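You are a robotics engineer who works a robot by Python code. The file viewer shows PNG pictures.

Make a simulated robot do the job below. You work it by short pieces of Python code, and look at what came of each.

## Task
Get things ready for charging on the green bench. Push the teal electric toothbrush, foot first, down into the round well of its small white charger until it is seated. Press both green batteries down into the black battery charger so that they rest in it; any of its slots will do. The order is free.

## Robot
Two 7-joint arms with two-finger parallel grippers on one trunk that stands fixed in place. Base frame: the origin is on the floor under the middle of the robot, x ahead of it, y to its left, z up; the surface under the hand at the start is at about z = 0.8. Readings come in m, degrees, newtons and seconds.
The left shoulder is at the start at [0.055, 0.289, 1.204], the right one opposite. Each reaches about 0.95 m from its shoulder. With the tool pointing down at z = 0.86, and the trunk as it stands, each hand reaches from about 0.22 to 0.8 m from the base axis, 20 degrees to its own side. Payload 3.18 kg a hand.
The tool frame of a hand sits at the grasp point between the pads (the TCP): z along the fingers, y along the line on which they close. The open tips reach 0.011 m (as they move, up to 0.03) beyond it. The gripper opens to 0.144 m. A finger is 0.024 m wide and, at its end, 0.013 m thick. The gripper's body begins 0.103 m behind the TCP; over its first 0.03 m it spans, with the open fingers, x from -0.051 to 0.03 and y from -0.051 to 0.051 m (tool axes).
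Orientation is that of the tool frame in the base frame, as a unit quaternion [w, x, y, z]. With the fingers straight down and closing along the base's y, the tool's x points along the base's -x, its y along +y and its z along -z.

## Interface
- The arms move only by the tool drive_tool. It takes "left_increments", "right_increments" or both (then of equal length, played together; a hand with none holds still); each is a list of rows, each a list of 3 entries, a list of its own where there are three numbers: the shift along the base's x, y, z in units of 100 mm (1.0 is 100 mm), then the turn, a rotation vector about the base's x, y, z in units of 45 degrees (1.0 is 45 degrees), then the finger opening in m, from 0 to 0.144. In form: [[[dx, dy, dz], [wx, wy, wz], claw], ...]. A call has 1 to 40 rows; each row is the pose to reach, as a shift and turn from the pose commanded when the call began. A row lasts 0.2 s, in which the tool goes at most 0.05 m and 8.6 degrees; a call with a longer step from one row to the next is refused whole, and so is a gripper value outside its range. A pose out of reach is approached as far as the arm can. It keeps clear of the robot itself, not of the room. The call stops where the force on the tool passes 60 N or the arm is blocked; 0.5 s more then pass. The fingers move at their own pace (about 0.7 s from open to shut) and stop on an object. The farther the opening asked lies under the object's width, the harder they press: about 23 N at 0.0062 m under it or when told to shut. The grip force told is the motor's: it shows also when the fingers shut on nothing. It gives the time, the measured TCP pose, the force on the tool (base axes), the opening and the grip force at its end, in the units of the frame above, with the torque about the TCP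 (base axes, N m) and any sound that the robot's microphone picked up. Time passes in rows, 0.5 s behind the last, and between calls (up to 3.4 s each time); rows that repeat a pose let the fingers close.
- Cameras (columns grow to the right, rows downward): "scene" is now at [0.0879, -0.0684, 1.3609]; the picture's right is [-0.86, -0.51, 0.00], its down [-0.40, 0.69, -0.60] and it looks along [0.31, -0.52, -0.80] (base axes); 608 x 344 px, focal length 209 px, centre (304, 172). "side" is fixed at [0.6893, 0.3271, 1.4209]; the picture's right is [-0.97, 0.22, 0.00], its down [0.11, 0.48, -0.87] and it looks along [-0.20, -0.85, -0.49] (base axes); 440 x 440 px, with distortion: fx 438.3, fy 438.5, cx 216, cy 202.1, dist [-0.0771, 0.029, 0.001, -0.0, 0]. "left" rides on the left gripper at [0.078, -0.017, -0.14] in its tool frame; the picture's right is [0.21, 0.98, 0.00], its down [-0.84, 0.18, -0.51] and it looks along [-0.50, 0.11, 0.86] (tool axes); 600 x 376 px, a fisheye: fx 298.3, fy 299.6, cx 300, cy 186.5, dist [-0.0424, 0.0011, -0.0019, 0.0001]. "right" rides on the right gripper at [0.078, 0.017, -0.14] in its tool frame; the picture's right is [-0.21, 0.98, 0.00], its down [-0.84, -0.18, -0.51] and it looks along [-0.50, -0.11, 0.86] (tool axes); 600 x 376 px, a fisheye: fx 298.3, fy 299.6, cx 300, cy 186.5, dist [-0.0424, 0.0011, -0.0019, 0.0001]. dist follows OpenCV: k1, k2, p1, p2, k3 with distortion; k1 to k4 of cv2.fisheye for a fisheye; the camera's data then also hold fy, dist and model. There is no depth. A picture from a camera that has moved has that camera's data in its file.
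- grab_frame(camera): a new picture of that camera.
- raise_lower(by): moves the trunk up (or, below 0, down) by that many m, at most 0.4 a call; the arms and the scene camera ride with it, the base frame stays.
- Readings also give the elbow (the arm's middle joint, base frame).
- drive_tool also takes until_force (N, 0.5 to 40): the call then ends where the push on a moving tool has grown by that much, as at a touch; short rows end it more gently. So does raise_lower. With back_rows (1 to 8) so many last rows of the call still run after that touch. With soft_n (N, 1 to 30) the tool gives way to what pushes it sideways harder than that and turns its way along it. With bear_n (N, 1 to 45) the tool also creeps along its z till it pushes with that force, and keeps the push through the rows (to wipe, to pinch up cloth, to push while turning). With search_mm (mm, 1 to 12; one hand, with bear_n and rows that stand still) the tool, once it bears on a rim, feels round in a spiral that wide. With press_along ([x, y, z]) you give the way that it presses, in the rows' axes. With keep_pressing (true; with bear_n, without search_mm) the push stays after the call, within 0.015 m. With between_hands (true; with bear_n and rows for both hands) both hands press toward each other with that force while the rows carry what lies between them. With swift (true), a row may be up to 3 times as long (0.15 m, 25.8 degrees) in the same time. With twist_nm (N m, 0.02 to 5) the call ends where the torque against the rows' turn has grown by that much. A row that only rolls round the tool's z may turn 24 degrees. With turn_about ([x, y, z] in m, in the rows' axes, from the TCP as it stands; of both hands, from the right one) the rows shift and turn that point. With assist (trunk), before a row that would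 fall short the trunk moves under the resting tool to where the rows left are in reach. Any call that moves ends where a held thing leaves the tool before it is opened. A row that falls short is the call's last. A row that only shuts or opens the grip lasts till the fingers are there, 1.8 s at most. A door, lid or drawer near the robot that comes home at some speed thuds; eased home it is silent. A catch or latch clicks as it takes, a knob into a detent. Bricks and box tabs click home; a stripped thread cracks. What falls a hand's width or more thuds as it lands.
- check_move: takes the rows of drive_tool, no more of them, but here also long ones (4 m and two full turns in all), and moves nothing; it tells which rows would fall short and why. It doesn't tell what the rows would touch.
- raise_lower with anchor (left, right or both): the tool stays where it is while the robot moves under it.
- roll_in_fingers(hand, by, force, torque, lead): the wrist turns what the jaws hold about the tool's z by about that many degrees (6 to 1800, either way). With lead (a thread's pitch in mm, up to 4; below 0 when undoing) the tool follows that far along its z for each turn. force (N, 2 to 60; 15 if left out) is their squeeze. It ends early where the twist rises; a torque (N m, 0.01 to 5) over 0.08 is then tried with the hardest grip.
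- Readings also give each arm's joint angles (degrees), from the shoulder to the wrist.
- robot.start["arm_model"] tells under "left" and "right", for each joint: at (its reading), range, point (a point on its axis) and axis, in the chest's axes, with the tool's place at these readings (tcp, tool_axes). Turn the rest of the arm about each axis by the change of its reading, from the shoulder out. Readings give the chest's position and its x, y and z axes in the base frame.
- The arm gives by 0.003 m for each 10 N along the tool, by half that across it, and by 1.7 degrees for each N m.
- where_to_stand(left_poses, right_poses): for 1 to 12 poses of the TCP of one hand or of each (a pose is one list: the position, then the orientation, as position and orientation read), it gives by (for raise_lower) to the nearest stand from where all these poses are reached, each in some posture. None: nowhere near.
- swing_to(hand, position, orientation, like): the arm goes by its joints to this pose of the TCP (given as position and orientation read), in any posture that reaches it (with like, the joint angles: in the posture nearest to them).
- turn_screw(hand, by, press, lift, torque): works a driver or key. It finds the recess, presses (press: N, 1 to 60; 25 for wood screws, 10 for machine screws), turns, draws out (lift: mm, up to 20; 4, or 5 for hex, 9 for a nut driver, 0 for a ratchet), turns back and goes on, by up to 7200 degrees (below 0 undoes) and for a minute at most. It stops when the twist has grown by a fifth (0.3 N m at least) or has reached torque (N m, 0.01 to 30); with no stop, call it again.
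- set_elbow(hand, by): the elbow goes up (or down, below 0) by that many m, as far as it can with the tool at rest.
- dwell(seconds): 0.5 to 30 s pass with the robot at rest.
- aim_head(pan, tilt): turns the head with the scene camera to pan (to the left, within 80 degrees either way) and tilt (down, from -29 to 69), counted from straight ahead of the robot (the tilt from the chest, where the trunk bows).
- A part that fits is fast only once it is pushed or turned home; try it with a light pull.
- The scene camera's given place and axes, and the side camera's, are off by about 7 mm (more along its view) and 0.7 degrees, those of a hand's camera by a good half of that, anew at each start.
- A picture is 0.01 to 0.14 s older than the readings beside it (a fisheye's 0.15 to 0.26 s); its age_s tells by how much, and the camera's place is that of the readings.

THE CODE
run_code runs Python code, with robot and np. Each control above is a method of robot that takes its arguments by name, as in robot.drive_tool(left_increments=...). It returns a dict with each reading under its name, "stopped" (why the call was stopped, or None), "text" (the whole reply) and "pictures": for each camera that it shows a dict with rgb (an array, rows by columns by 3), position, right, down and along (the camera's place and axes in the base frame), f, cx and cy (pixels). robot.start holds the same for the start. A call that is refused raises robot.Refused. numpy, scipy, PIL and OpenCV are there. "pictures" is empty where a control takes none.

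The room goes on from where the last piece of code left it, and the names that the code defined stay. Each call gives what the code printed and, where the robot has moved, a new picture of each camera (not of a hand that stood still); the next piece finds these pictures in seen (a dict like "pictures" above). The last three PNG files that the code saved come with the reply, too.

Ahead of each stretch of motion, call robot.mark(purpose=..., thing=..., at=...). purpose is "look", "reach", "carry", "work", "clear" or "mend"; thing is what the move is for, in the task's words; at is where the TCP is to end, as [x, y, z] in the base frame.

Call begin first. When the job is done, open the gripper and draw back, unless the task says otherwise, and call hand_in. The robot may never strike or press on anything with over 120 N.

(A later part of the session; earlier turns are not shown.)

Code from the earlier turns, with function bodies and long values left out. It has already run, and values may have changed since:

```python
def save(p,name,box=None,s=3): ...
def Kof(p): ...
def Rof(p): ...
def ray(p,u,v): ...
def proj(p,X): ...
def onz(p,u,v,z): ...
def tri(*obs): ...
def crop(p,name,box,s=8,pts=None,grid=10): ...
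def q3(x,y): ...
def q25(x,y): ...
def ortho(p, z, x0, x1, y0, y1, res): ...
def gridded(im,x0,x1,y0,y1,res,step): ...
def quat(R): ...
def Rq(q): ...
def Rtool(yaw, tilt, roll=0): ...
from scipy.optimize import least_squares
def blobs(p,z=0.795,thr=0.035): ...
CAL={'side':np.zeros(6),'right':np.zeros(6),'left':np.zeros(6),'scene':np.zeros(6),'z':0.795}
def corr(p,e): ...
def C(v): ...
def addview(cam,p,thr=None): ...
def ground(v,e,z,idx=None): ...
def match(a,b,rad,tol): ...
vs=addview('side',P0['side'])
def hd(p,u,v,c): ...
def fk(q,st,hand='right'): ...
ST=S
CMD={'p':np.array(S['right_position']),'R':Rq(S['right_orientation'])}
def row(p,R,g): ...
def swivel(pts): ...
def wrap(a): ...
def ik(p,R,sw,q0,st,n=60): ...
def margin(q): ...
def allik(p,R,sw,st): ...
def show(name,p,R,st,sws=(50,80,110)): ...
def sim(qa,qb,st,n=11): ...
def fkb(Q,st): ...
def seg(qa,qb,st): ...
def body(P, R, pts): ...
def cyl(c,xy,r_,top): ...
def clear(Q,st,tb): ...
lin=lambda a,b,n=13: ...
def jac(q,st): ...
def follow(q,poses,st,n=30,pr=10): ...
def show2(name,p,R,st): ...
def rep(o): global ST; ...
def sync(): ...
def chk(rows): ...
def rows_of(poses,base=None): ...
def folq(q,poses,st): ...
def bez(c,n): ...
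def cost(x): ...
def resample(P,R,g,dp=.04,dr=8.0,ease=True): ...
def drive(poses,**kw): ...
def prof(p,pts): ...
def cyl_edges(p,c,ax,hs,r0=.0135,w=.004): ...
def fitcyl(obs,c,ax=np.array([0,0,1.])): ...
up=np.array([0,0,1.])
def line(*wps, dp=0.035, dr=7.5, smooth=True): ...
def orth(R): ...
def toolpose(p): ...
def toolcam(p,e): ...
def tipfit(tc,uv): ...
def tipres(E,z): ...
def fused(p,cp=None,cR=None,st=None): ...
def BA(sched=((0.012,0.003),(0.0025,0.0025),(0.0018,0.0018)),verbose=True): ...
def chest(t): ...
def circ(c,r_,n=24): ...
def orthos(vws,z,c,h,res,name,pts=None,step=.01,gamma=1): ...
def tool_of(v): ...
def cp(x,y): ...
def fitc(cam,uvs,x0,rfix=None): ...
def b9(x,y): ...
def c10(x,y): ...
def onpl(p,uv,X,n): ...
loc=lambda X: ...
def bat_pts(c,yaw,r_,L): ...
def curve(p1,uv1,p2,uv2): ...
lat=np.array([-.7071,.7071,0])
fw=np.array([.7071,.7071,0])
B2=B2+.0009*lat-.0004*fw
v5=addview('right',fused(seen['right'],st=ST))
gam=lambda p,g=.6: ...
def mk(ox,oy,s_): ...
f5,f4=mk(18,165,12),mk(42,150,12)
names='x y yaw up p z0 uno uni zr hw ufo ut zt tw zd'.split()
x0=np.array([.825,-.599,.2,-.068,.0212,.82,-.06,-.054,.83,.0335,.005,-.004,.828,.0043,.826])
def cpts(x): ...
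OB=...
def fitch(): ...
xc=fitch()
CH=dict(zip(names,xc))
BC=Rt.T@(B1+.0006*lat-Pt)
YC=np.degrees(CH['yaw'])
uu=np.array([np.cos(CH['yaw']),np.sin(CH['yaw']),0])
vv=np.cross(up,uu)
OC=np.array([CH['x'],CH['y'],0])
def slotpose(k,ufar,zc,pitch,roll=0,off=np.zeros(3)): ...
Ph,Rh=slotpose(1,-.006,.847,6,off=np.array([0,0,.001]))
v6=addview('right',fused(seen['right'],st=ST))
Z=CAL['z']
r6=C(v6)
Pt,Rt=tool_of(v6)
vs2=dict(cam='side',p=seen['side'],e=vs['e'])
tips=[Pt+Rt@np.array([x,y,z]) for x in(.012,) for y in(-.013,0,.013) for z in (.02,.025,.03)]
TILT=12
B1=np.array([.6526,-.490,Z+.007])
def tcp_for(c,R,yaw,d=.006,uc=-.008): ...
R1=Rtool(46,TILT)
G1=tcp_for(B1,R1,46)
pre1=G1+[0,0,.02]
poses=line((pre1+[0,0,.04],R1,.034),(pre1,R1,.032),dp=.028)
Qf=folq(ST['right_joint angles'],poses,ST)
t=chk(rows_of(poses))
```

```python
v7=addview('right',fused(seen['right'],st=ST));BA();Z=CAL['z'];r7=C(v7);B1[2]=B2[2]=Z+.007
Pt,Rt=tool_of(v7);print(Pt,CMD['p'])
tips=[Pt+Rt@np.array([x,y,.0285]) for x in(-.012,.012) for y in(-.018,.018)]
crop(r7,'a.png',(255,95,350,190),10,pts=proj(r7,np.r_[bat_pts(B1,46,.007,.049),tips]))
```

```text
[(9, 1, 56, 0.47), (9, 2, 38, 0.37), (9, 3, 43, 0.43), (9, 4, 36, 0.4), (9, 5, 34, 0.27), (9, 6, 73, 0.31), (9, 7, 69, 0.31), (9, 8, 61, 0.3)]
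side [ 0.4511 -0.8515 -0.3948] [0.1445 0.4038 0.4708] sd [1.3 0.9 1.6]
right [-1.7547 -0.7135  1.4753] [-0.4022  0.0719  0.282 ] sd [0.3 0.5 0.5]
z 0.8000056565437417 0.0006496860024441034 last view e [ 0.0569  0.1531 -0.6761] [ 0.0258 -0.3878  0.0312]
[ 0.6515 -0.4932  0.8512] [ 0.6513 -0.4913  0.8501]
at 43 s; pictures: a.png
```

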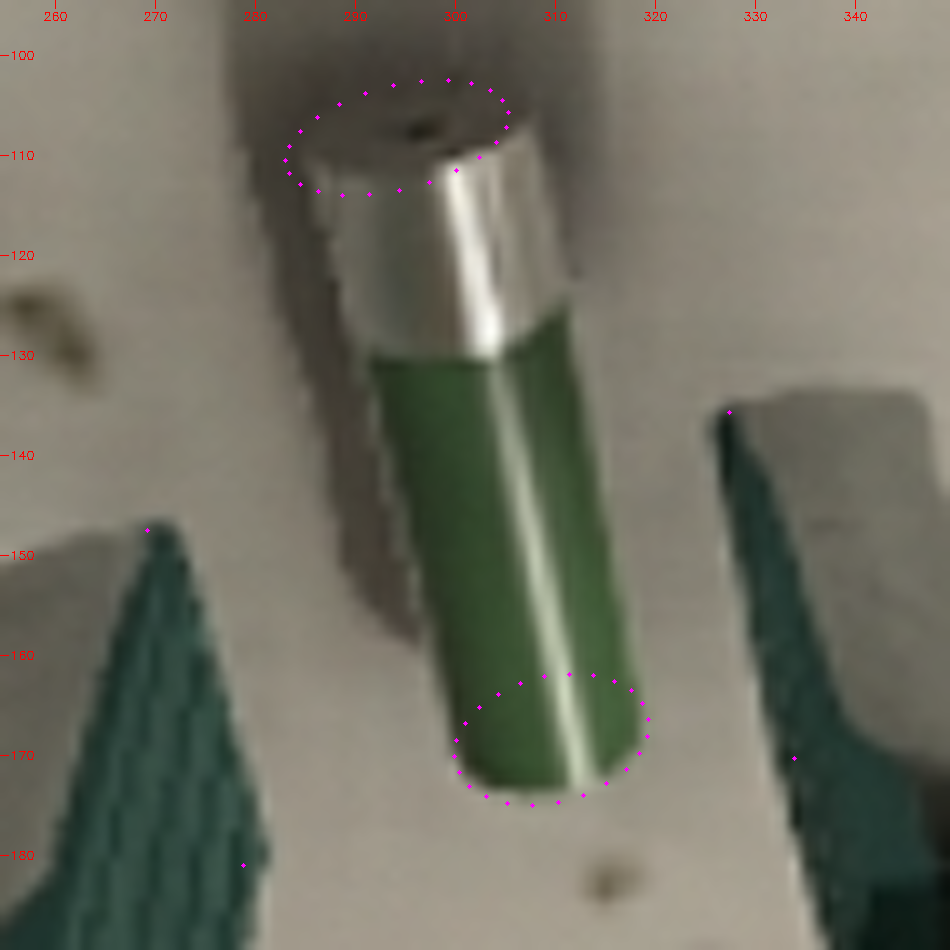

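```python
B1=B1+.0006*lat-.0009*fw
off=CMD['p']-tool_of(v7)[0];off[2]=0
R1=Rtool(44.8,TILT);G1=tcp_for(B1,R1,44.8)+off
poses=[(G1+[0,0,d],R1,g) for d,g in ((.015,.032),(.010,.032),(.006,.026),(.003,.026),(.001,.026),(-.001,.026),(-.003,.026),(-.005,.026))]
o=drive(poses,until_force=2.0)
o=drive([(CMD['p'],CMD['R'],.0)])
```

```text
stopped: stopped in row 8 (right hand): the force on the tool changed by as much as was asked; the commanded pose now lies on the row's line, as far along as the tool got t 44.8
   right_position [0.6509, -0.4905, 0.8316]
   right_orientation [0.095, -0.379, 0.92, 0.041]
   right_ft_force [-0.8, 0.4, 0.5]
   right_torque [0.0, -0.02, 0.0]
   right_gripper_width 0.026
   right_grasp_force 0.1
   right_joint angles [112.9, 71.2, -63.7, 95.1, -127.0, 118.1, 119.2]
   right_elbow [0.3057, -0.6237, 0.9801]
   right joints allow a turn about the tool's z of [70.0, -290.0]
   stopped in row 8 (right hand) the force on the tool changed by as much as was asked; the commanded pose now lies on the row's line, as far along as the tool got
  err mm [ 0.9 -0.8  6.7] deg [ 0.05  0.23 -0.  ]
stopped: None t 45.3
   right_position [0.6509, -0.4905, 0.8315]
   right_orientation [0.095, -0.379, 0.92, 0.041]
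   right_ft_force [1.3, 0.1, 0.3]
   right_mean force [-0.36, 0.41, 0.03]
   right_torque [-0.03, 0.0, 0.02]
   right_gripper_width 0.0138
   right_grasp_force 22.3
   right_joint angles [112.9, 71.2, -63.7, 95.1, -127.0, 118.1, 119.2]
   right_elbow [0.3057, -0.6237, 0.9801]
   right joints allow a turn about the tool's z of [70.0, -290.0]
  err mm [ 0.   0.  -0.1] deg [0. 0. 0.]
at 45 s; pictures: scene, right, side
```

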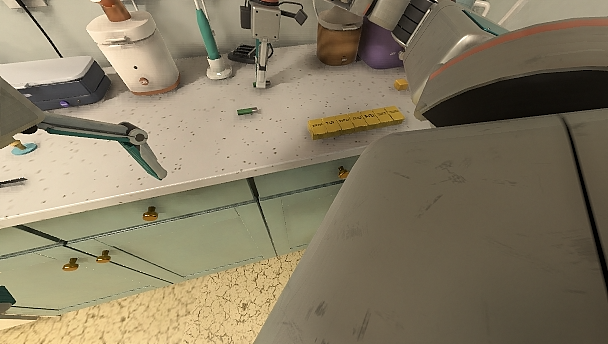

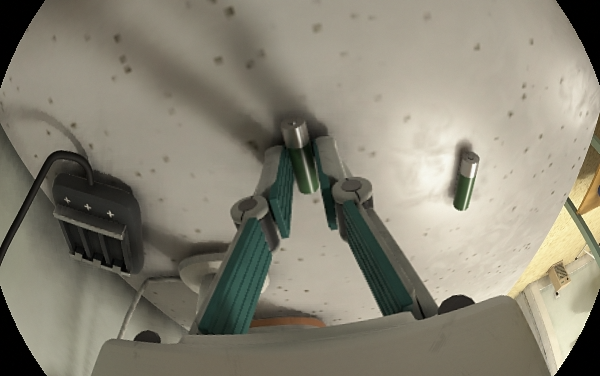

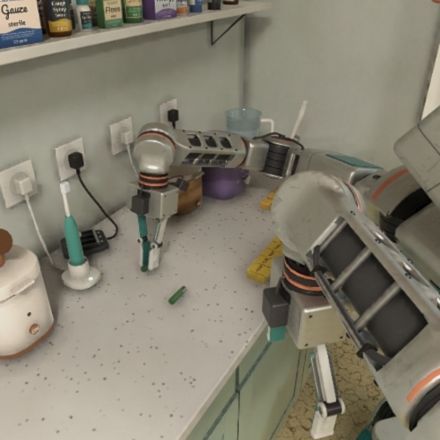

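```python
v8=addview('right',fused(seen['right'],st=ST));BA();Z=CAL['z'];r8=C(v8);B1[2]=B2[2]=Z+.007
Pt,Rt=tool_of(v8);print(Pt,CMD['p'])
tips=[Pt+Rt@np.array([x,y,z]) for x in(-.012,.012) for y in(-.007,.007) for z in (.0285,0,-.025)]
crop(gam(r8,.7),'a.png',(245,110,365,245),8,pts=proj(r8,np.r_[bat_pts(B1,44.8,.007,.049),tips]))
crop(gam(C(v5),.7),'b.png',(245,110,365,245),8)
crop(seen['scene'],'c.png',(240,50,290,100),16,pts=None)
```

```text
[(10, 2, 32, 0.44), (10, 3, 43, 0.35), (10, 4, 36, 0.36), (10, 5, 26, 0.38), (10, 6, 68, 0.34), (10, 7, 68, 0.34), (10, 8, 53, 0.3), (10, 9, 89, 0.23)]
side [ 0.5658 -0.9256 -0.2331] [0.14   0.3982 0.4747] sd [1.3 0.9 1.6]
right [-1.6973 -0.703   1.507 ] [-0.4024  0.0545  0.2883] sd [0.3 0.5 0.5]
z 0.8000630068637913 0.0006270965828469644 last view e [ 0.0293 -0.1879  0.2446] [-0.0179 -0.112   0.0479]
[ 0.6509 -0.4906  0.8309] [ 0.6509 -0.4905  0.8316]
at 45 s; pictures: a.png, b.png, c.png
```

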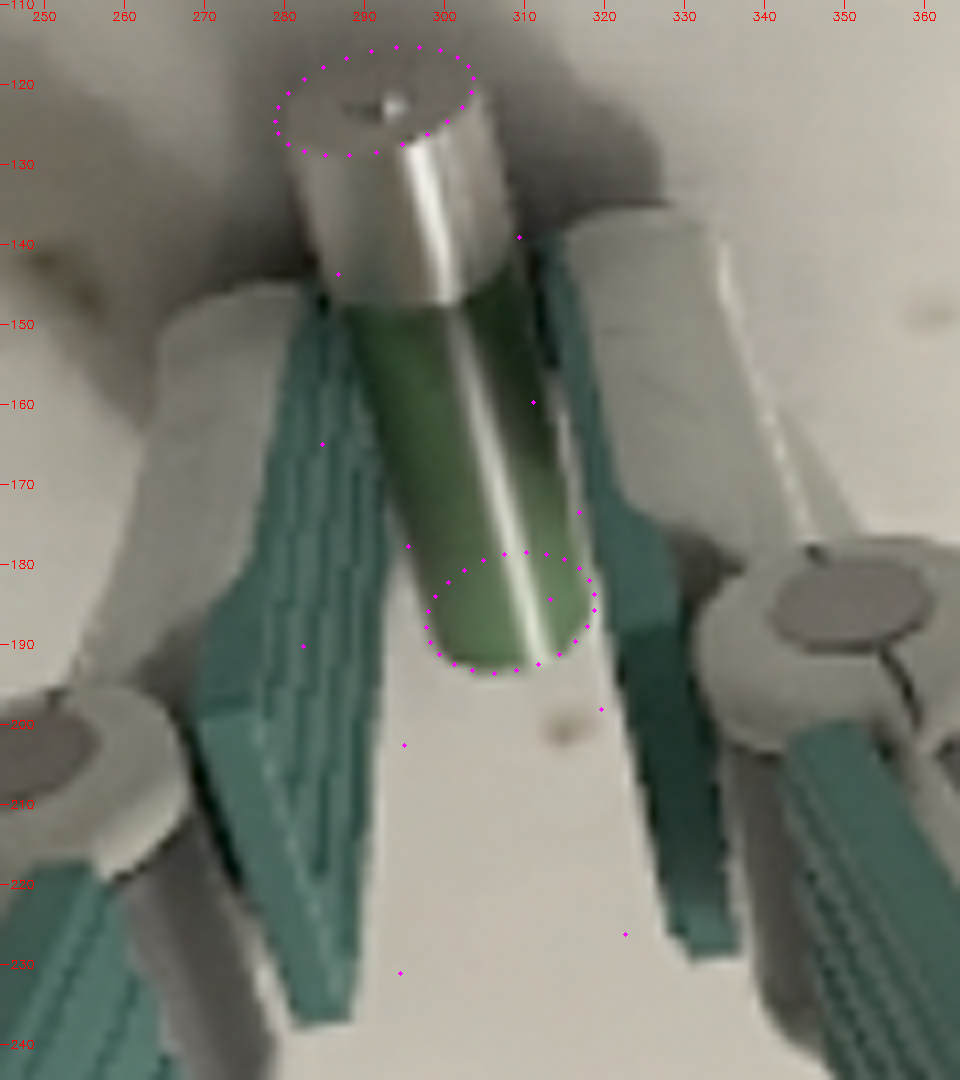

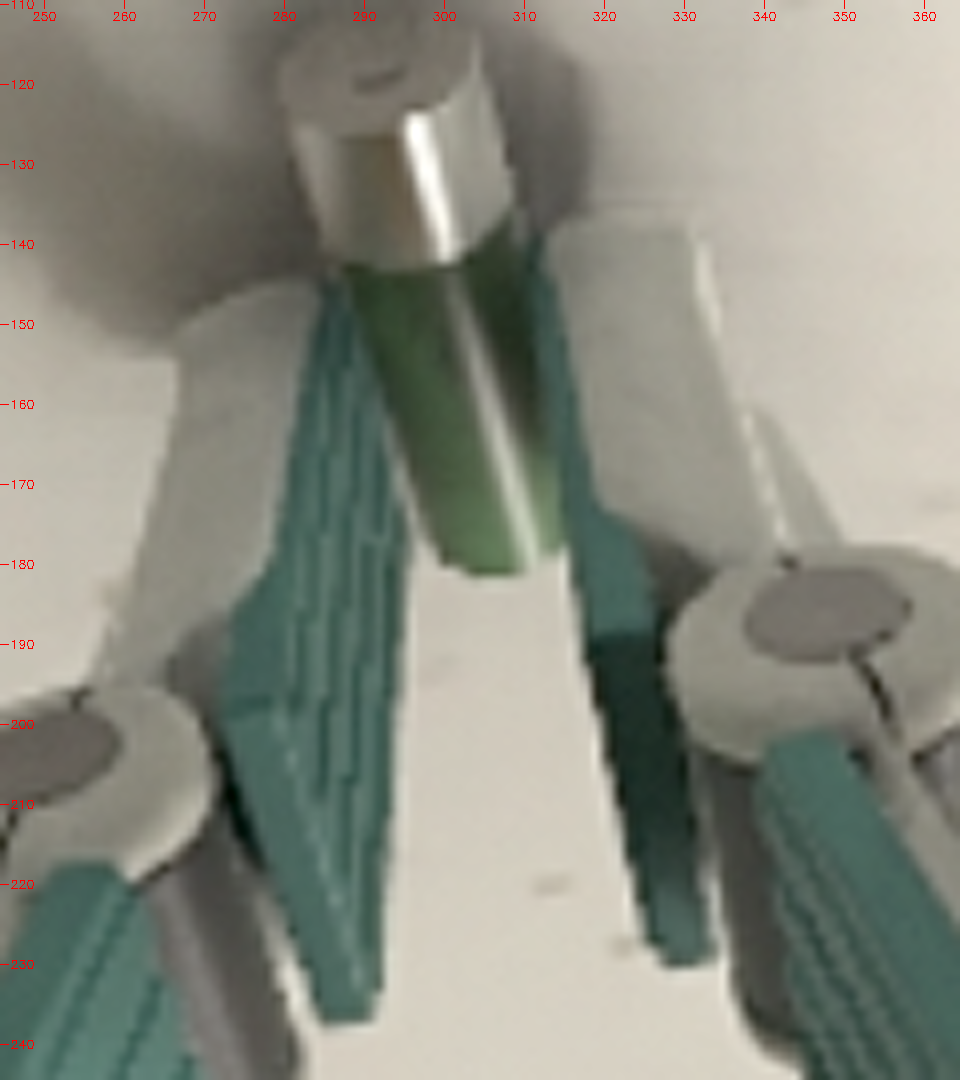

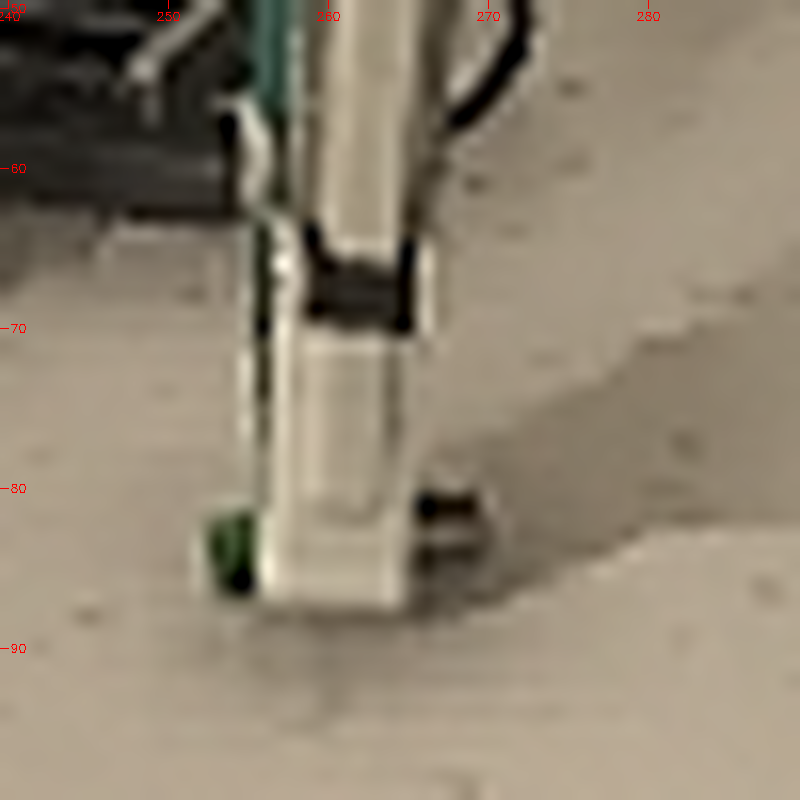

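```python
f6=mk(175,100,8)
OB.append((v6,{k:f6(*a) for k,a in {'p3':(205,380),'p2':(398,347),'p1':(600,317),'nol':(748,428),'nil':(757,478),'nor':(108,517),'nir':(128,561),'nb':(742,366),'fir':(275,874),'for':(288,905),'t2l':(571,807),'t2r':(497,813),'t3l':(398,829),'t3r':(329,835),'d2':(457,835)}.items()}))
xc=fitch();CH=dict(zip(names,xc))
YC=np.degrees(CH['yaw']);uu=np.array([np.cos(CH['yaw']),np.sin(CH['yaw']),0]);vv=np.cross(up,uu);OC=np.array([CH['x'],CH['y'],0])
BC=Rt.T@(B1+.0003*lat-.0003*fw-Pt);print(BC)
Ph,Rh=slotpose(1,-.006,.847,5,off=np.array([0,0,.001]));print(Ph)
poses=line((CMD['p']+[0,0,.045],R1,0),(Ph+[-.10,.0,.012],Rh,0),(Ph+[-.015,0,.012],Rh,0),(Ph,Rh,0),dp=.02,dr=5)
Qf=folq(ST['right_joint angles'],poses,ST);print(Qf[-1],fkb(Qf,ST)[2][-1,3]);t=chk(rows_of(poses));print(t)
robot.mark(purpose='carry',thing='green battery',at=Ph.tolist())
if t.startswith('every'): o=drive(poses)
```

```text
{'x': (825.2, 1.5), 'y': (-597.8, 0.6), 'yaw': (205.5, 2.3), 'up': (-67.9, 0.6), 'p': (21.0, 0.2), 'z0': (821.2, 1.0), 'uno': (-59.0, 0.5), 'uni': (-52.5, 0.5), 'zr': (830.4, 1.0), 'hw': (33.7, 0.2), 'ufo': (6.0, 0.3), 'ut': (-4.4, 0.3), 'zt': (829.0, 1.0), 'tw': (4.3, 0.1), 'zd': (827.5, 1.0)} 11.774782240660775 0.8075673545631492
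[0.0045 0.0001 0.0235]
[ 0.7927 -0.5832  0.8718]
[ 129.7085   42.5441  -72.8911   35.4942 -146.0118  124.2481  116.9009] [ 0.4463 -0.5116  1.0335]
every row is in reach
stopped: None t 48.3
   right_position [0.793, -0.5824, 0.8722]
   right_orientation [0.062, -0.105, 0.993, 0.007]
   right_ft_force [-0.6, -0.4, -0.5]
   right_torque [0.0, -0.03, -0.03]
   right_gripper_width 0.0138
   right_grasp_force 22.9
   right_joint angles [130.7, 43.2, -76.2, 36.6, -142.3, 122.8, 118.3]
   right_elbow [0.4463, -0.5162, 1.0357]
   right joints allow a turn about the tool's z of [60.0, -290.0]
  err mm [0.3 0.8 0.4] deg [ 0.08 -0.14  0.3 ]
at 48 s; pictures: scene, right, side
```

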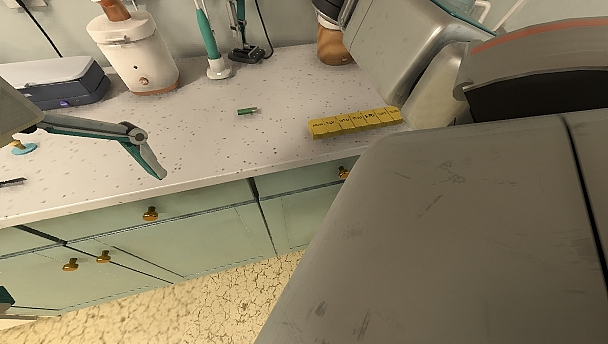

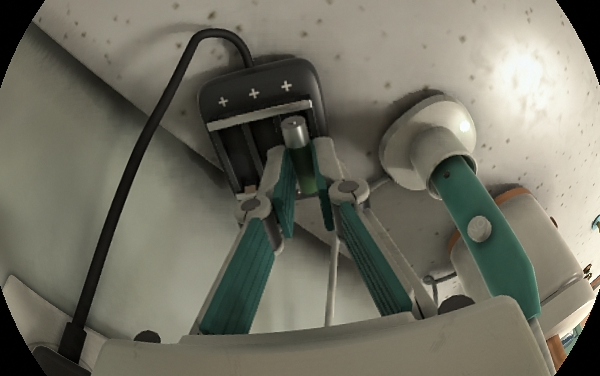

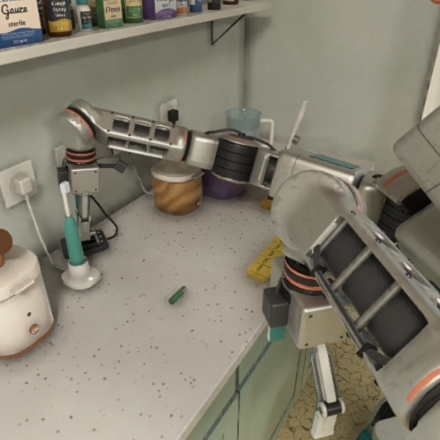

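```python
AXT=Rt.T@np.array([np.cos(np.radians(44.8)),np.sin(np.radians(44.8)),0])
v9=addview('right',fused(seen['right'],st=ST));BA();Z=CAL['z'];r9=C(v9)
Pt,Rt=tool_of(v9);print(Pt,CMD['p'])
def held_pts(Pt,Rt):
    a=Rt@AXT;c=Pt+Rt@BC;b=np.cross(up,a);b/=np.linalg.norm(b);w=np.cross(a,b);t=np.linspace(0,2*np.pi,24,endpoint=False)
    ring=.007*(np.cos(t)[:,None]*b+np.sin(t)[:,None]*w);return np.r_[c+a*.0245+ring,c-a*.0245+ring]
crop(gam(r9,.6),'a.png',(195,70,345,215),9,pts=proj(r9,np.r_[held_pts(Pt,Rt),list(cpts(xc).values())]))
ps=corr(seen['side'],CAL['side']+vs['e'])
crop(gam(ps,.6),'b.png',(55,205,115,262),16,pts=proj(ps,np.r_[held_pts(Pt,Rt),list(cpts(xc).values())]))
```

```text
[(11, 3, 28, 0.4), (11, 4, 14, 0.61), (11, 5, 34, 0.34), (11, 6, 21, 0.37), (11, 7, 13, 0.34), (11, 8, 54, 0.24), (11, 9, 27, 0.26), (11, 10, 18, 0.29)]
side [ 0.6369 -0.8312 -0.1956] [0.1463 0.3894 0.4671] sd [1.2 0.9 1.5]
right [-1.7425 -0.6275  1.5663] [-0.3893  0.0708  0.2803] sd [0.3 0.5 0.5]
z 0.8001225927520867 0.0006031818204222936 last view e [-0.1771 -0.1052  0.2091] [ 0.0992  0.0626 -0.0193]
[ 0.7924 -0.5832  0.8713] [ 0.7927 -0.5832  0.8718]
at 48 s; pictures: a.png, b.png
```

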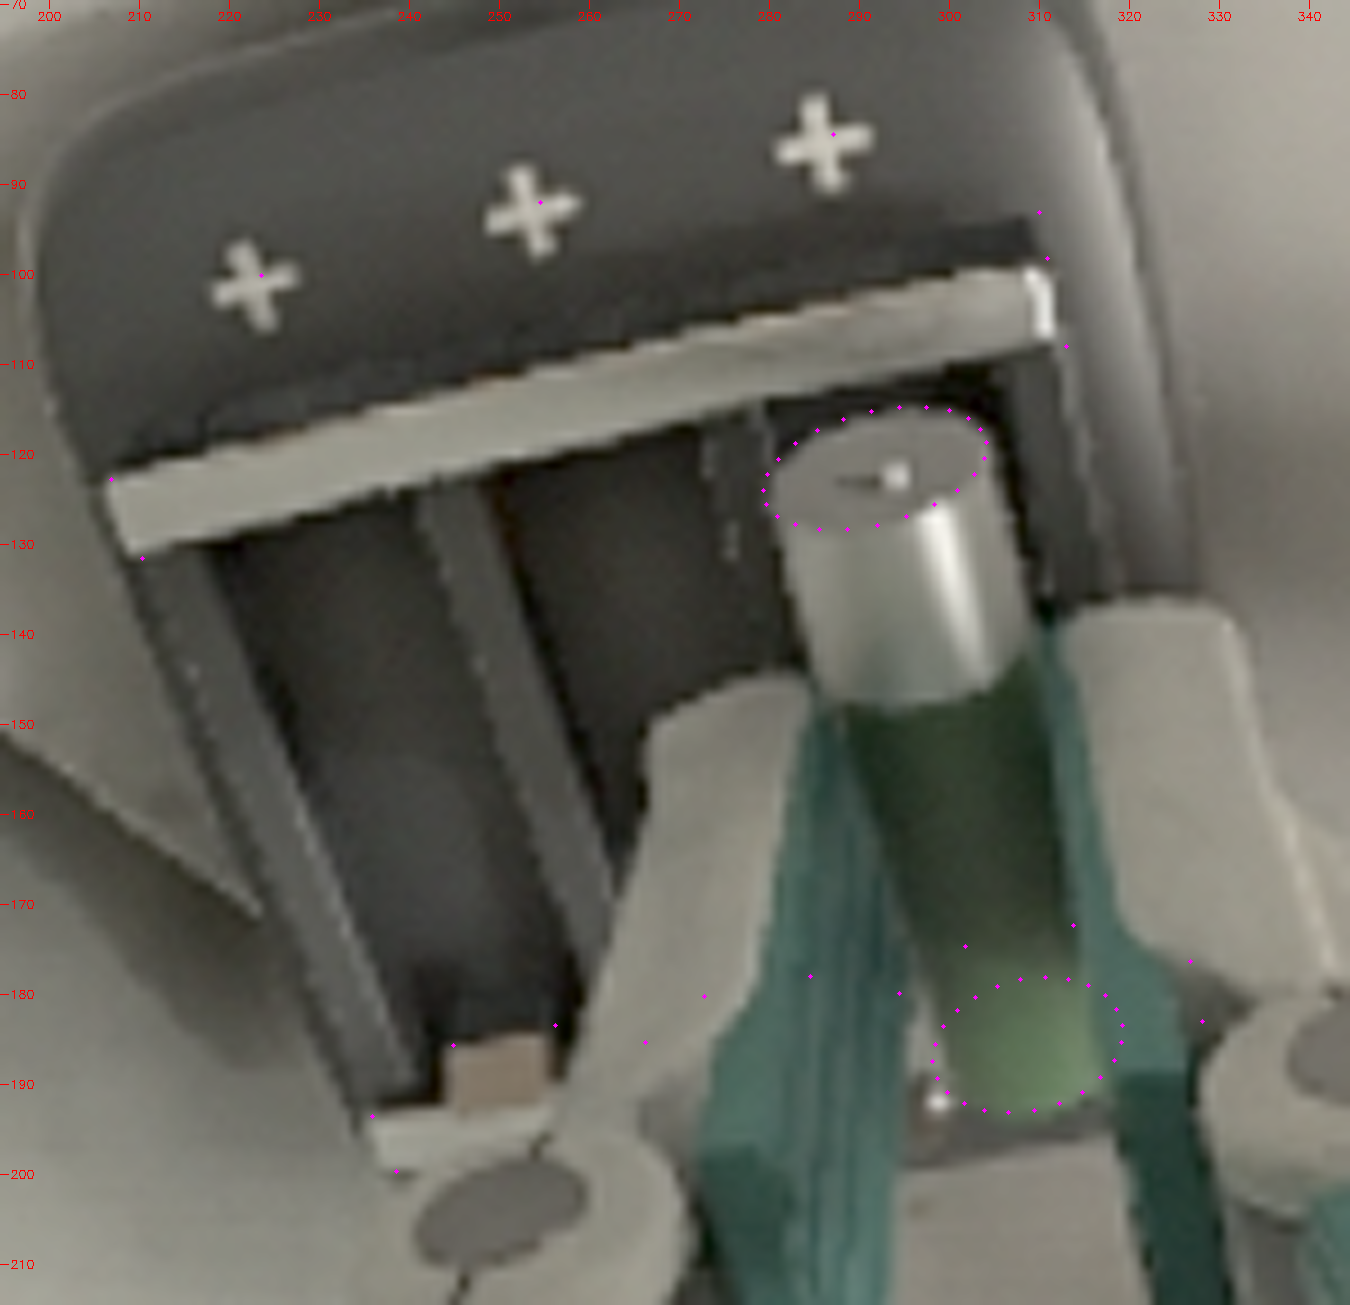

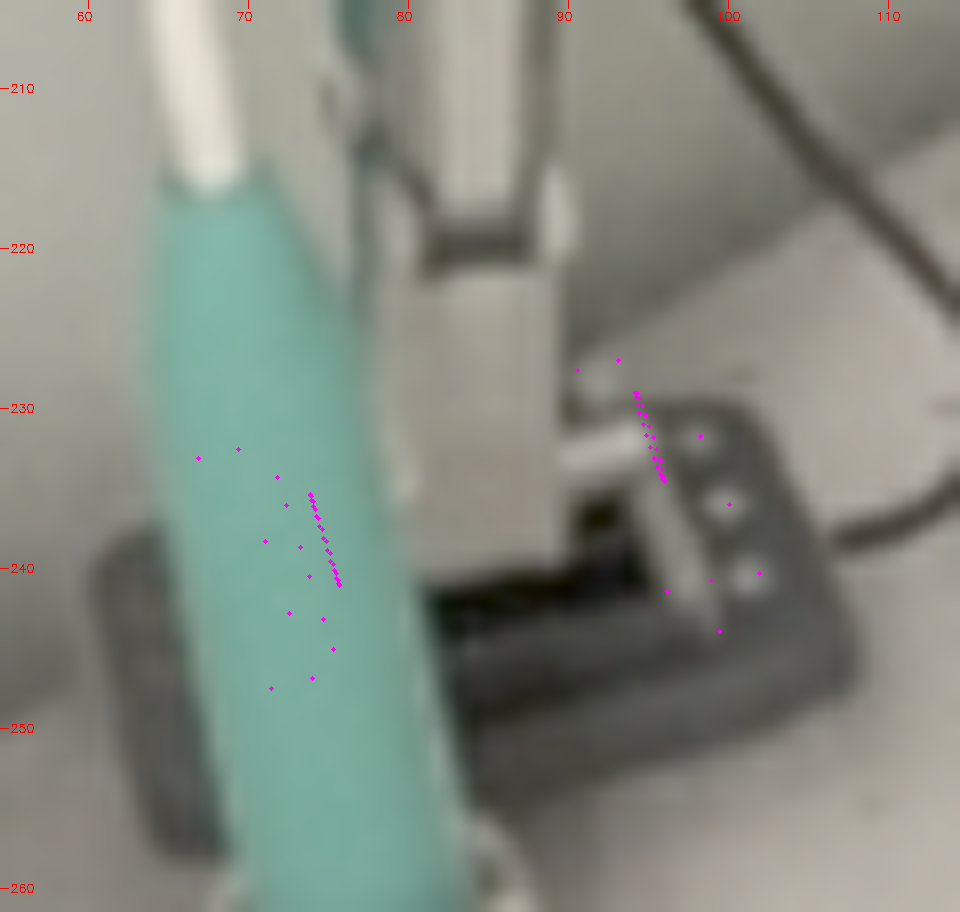

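```python
f9=mk(195,70,9)
OB.append((v9,{k:f9(*a) for k,a in {'p3':(255,286),'p2':(532,212),'p1':(824,143),'nol':(1042,263),'nil':(1059,341),'nor':(104,482),'nir':(128,559),'nb':(1031,216),'fir':(362,1116),'for':(383,1172),'t3l':(547,1029),'t3r':(444,1046)}.items()}))
xc=fitch();CH=dict(zip(names,xc))
YC=np.degrees(CH['yaw']);uu=np.array([np.cos(CH['yaw']),np.sin(CH['yaw']),0]);vv=np.cross(up,uu);OC=np.array([CH['x'],CH['y'],0])
def obcam(k): return corr(C(OB[k][0]),xc[len(x0)+6*k:len(x0)+6*k+6])
def loc(X): return np.round(np.array([(X-OC)@uu,(X-OC)@vv,X[2]])*1000,1)
def tool_cam(q):
    tc=toolcam(q,CAL['right']);R=Rof(q)@Rof(tc).T;return q['position']-R@tc['position'],R
c9=obcam(len(OB)-1);Pt,Rt=tool_cam(c9);c=Pt+Rt@BC;a=Rt@AXT
print('tool',Pt,CMD['p'],'far',loc(c+.0245*a),'near',loc(c-.0245*a))
# ramp top edge: lines in the (u,z) plane from several views
L=[]
for cam,uv in [(c9,f9(505,1108)),(obcam(6),f6(366,875)),(obcam(6),f6(540,862)),(obcam(1),f4(586,953)),(obcam(2),(121,61.3))]:
    o_,d=ray(cam,*uv);n=np.array([-d[2],d@uu]);n/=np.linalg.norm(n);L.append(np.r_[n,n@[(o_-OC)@uu,o_[2]]])
L=np.array(L);sol=np.linalg.lstsq(L[:,:2],L[:,2],rcond=None)[0];print('ramp top',sol*1000,(L[:,:2]@sol-L[:,2])*1000)
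```

```text
{'x': (825.5, 1.2), 'y': (-598.0, 0.5), 'yaw': (206.1, 2.0), 'up': (-67.5, 0.5), 'p': (21.0, 0.1), 'z0': (820.9, 0.9), 'uno': (-58.9, 0.4), 'uni': (-52.6, 0.4), 'zr': (830.3, 0.9), 'hw': (33.8, 0.2), 'ufo': (6.0, 0.3), 'ut': (-4.3, 0.3), 'zt': (828.8, 0.9), 'tw': (4.3, 0.1), 'zd': (827.4, 0.9)} 11.808413318678362 0.8021483861674561
tool [ 0.7924 -0.5828  0.8713] [ 0.7927 -0.5832  0.8718] far [ -6.6  21.9 845.4] near [-55.4  21.6 849.6]
ramp top [ -1.6265 834.3161] [-0.2661  0.7581  0.0979 -0.0272 -0.5733]
at 48 s; pictures: none, as the robot has not moved
```

```python
off=CMD['p']-Pt
seq=[(-.0045,.8445,5),(-.0033,.842,5),(-.002,.8395,5),(-.0012,.8375,5),(-.0011,.8365,3.5),(-.0011,.8355,1.5),(-.0011,.8345,0),(-.0012,.8335,-1.5),(-.0014,.8325,-3),(-.0016,.8315,-4),(-.0016,.830,-4)]
poses=[(*slotpose(1,u,z,p,off=off),0) for u,z,p in seq]
robot.mark(purpose='work',thing='green battery',at=poses[-1][0].tolist())
o=drive(poses,until_force=10)
def look_ch(name='a.png',box=(190,70,350,225)):
    p=robot.grab_frame(camera='right')['pictures']['right'];q=corr(fused(p,np.array(ST['right_position']),Rq(ST['right_orientation'])),CAL['right'])
    crop(gam(q,.6),name,box,8,pts=proj(q,list(cpts(xc).values())));return q
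q10=look_ch()
```

```text
stopped: None t 50.8
   right_position [0.7929, -0.5833, 0.857]
   right_orientation [0.141, -0.105, 0.984, 0.011]
   right_ft_force [2.5, -0.6, 7.5]
   right_torque [-0.05, 0.0, -0.02]
   right_gripper_width 0.0138
   right_grasp_force 23.0
   right_joint angles [122.2, 52.9, -66.5, 54.6, -137.9, 112.7, 130.8]
   right_elbow [0.4047, -0.5621, 0.9977]
   right joints allow a turn about the tool's z of [50.0, -310.0]
  err mm [-1.1  0.4  2.7] deg [-0.39 -0.35  0.31]
at 51 s; pictures: scene, right, side, a.png
```

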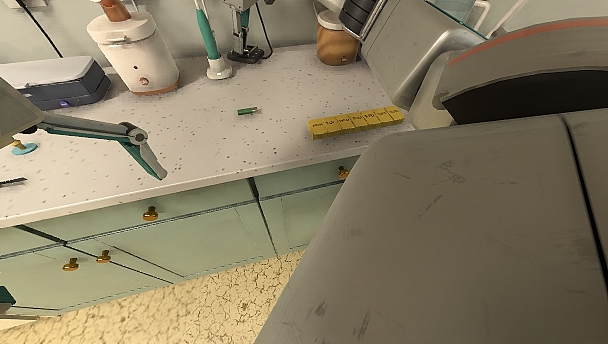

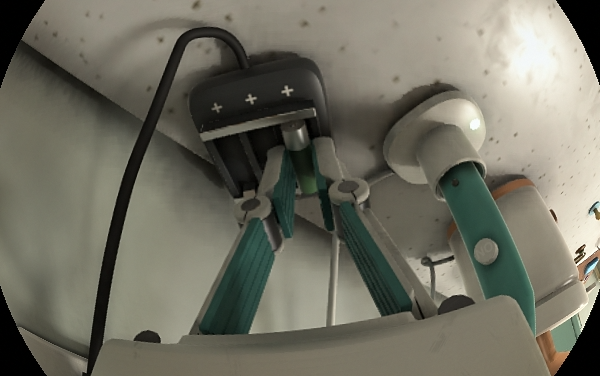

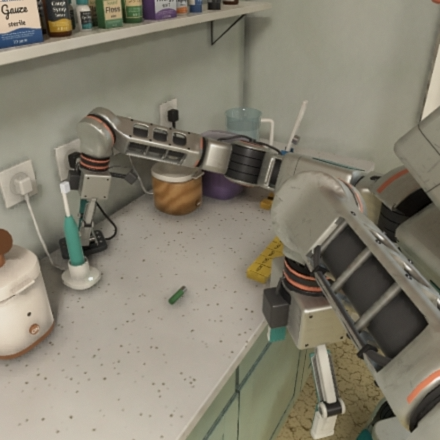

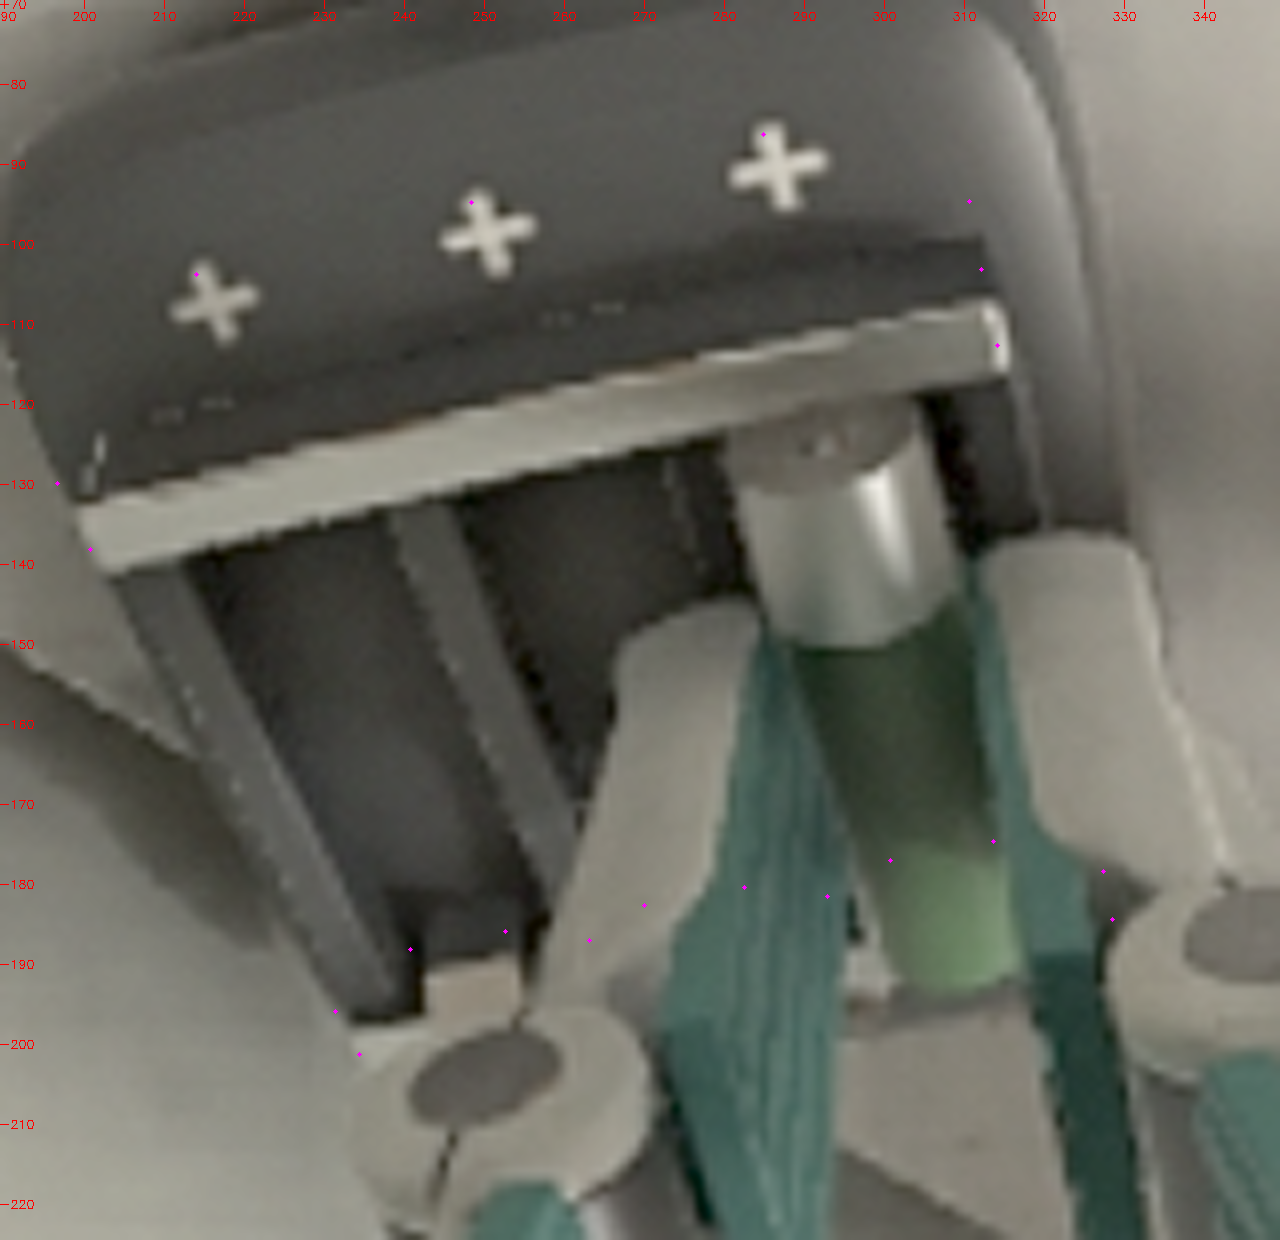

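```python
def pnp(cam,ob):
    Pp=cpts(xc)
    def f(e):
        c_=corr(cam,e);P_,R_=tool_cam(c_);P0_,_=tool_cam(cam)
        return np.r_[(proj(c_,[Pp[a] for a in ob])-np.array(list(ob.values()))).ravel()/.35,(P_-P0_)/[.004,.004,.0008],e[3:]/.008]
    so=least_squares(f,np.zeros(6),x_scale=1e-3);print('rms',np.std(so.fun));return corr(cam,so.x)
fa=mk(190,70,8)
c10_=pnp(q10,{k:fa(*a) for k,a in {'p3':(215,302),'p2':(489,233),'p1':(779,167),'nol':(996,297),'nil':(1013,376),'nor':(75,508),'nir':(104,575),'nb':(983,237),'fir':(345,1028),'t3l':(518,953),'t3r':(424,973)}.items()})
P_,R_=tool_cam(c10_);print('tool vs charger',P_,'tool',tool_cam(q10)[0]);c=P_+R_@BC;a=R_@AXT
print('far',loc(c+.0245*a),'near',loc(c-.0245*a),'corner',loc(P_+R_@[.012,0,.0285]))
crop(gam(q10,.6),'a.png',(265,105,335,205),12,pts=proj(c10_,held_pts(P_,R_)))
ps=corr(seen['side'],CAL['side']+vs['e'])
crop(gam(ps,.6),'b.png',(55,205,115,262),16,pts=proj(ps,np.r_[held_pts(P_,R_),list(cpts(xc).values())]))
```

```text
rms 0.6688955689302533
tool vs charger [ 0.7909 -0.5842  0.8569] tool [ 0.7933 -0.5833  0.8572]
far [ -4.5  20.7 834.9] near [-53.3  20.2 831.3] corner [-34.7  20.3 826.2]
at 51 s; pictures: a.png, b.png
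```

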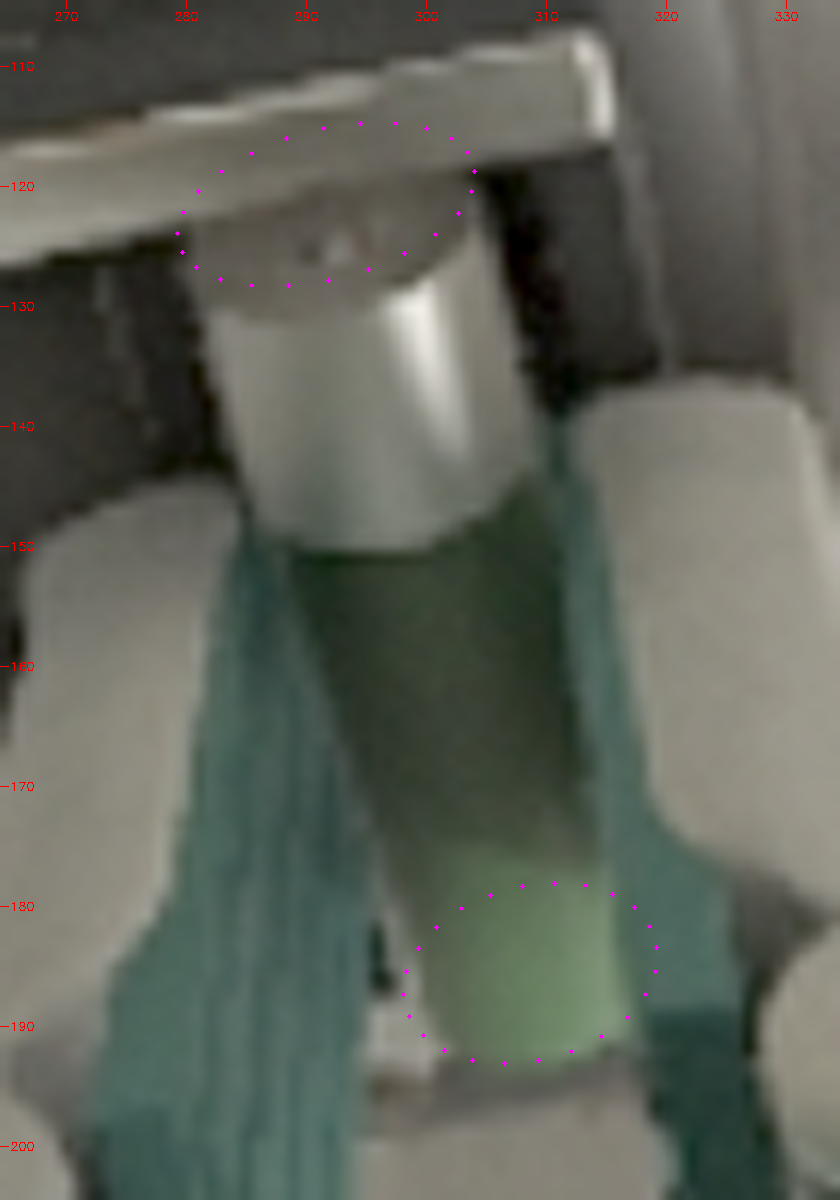

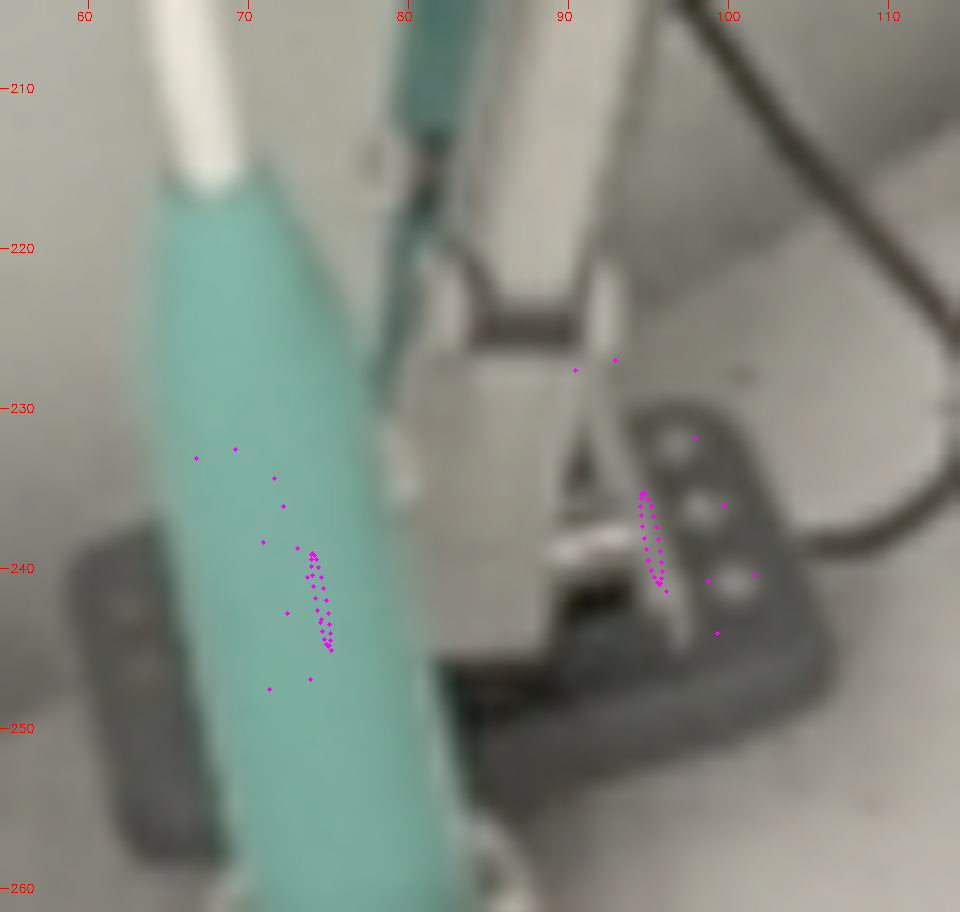

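```python
xc[0]+=.0026;xc[1]+=.0008;CH=dict(zip(names,xc));OC=np.array([CH['x'],CH['y'],0])
def presspose(k,u,z,tilt,roll=0):
    R=Rtool(YC,tilt,roll);return OC+uu*u+vv*CH['p']*(2-k)+up*z-R@np.array([.012,0,.028])+off,R
p_,R_=CMD['p'].copy(),CMD['R']
Pp,Rp=presspose(1,-.029,.846,8)
robot.mark(purpose='clear',thing='green battery',at=Pp.tolist())
o=drive([(p_+[0,0,.003],R_,0),(p_+[0,0,.003],R_,.024),(p_+[0.001,0,.012],Rtool(YC,13),.024),(Pp,Rp,.024),(Pp,Rp,.024),(Pp,Rp,0)])
q11=look_ch()
```

```text
stopped: None t 52.9
   right_position [0.8037, -0.5805, 0.8741]
   right_orientation [0.072, -0.105, 0.992, 0.007]
   right_ft_force [-0.6, -0.4, -0.4]
   right_mean force [-0.12, 0.02, -0.22]
   right_torque [0.0, 0.03, 0.03]
   right_gripper_width 0.0001
   right_grasp_force 17.8
   right_joint angles [131.0, 41.3, -75.5, 33.3, -142.0, 121.1, 117.8]
   right_elbow [0.4519, -0.5064, 1.0395]
   right joints allow a turn about the tool's z of [60.0, -290.0]
  err mm [ 0.1  0.8 -1.8] deg [-0.01 -0.3   0.27]
at 53 s; pictures: scene, right, side, a.png
```

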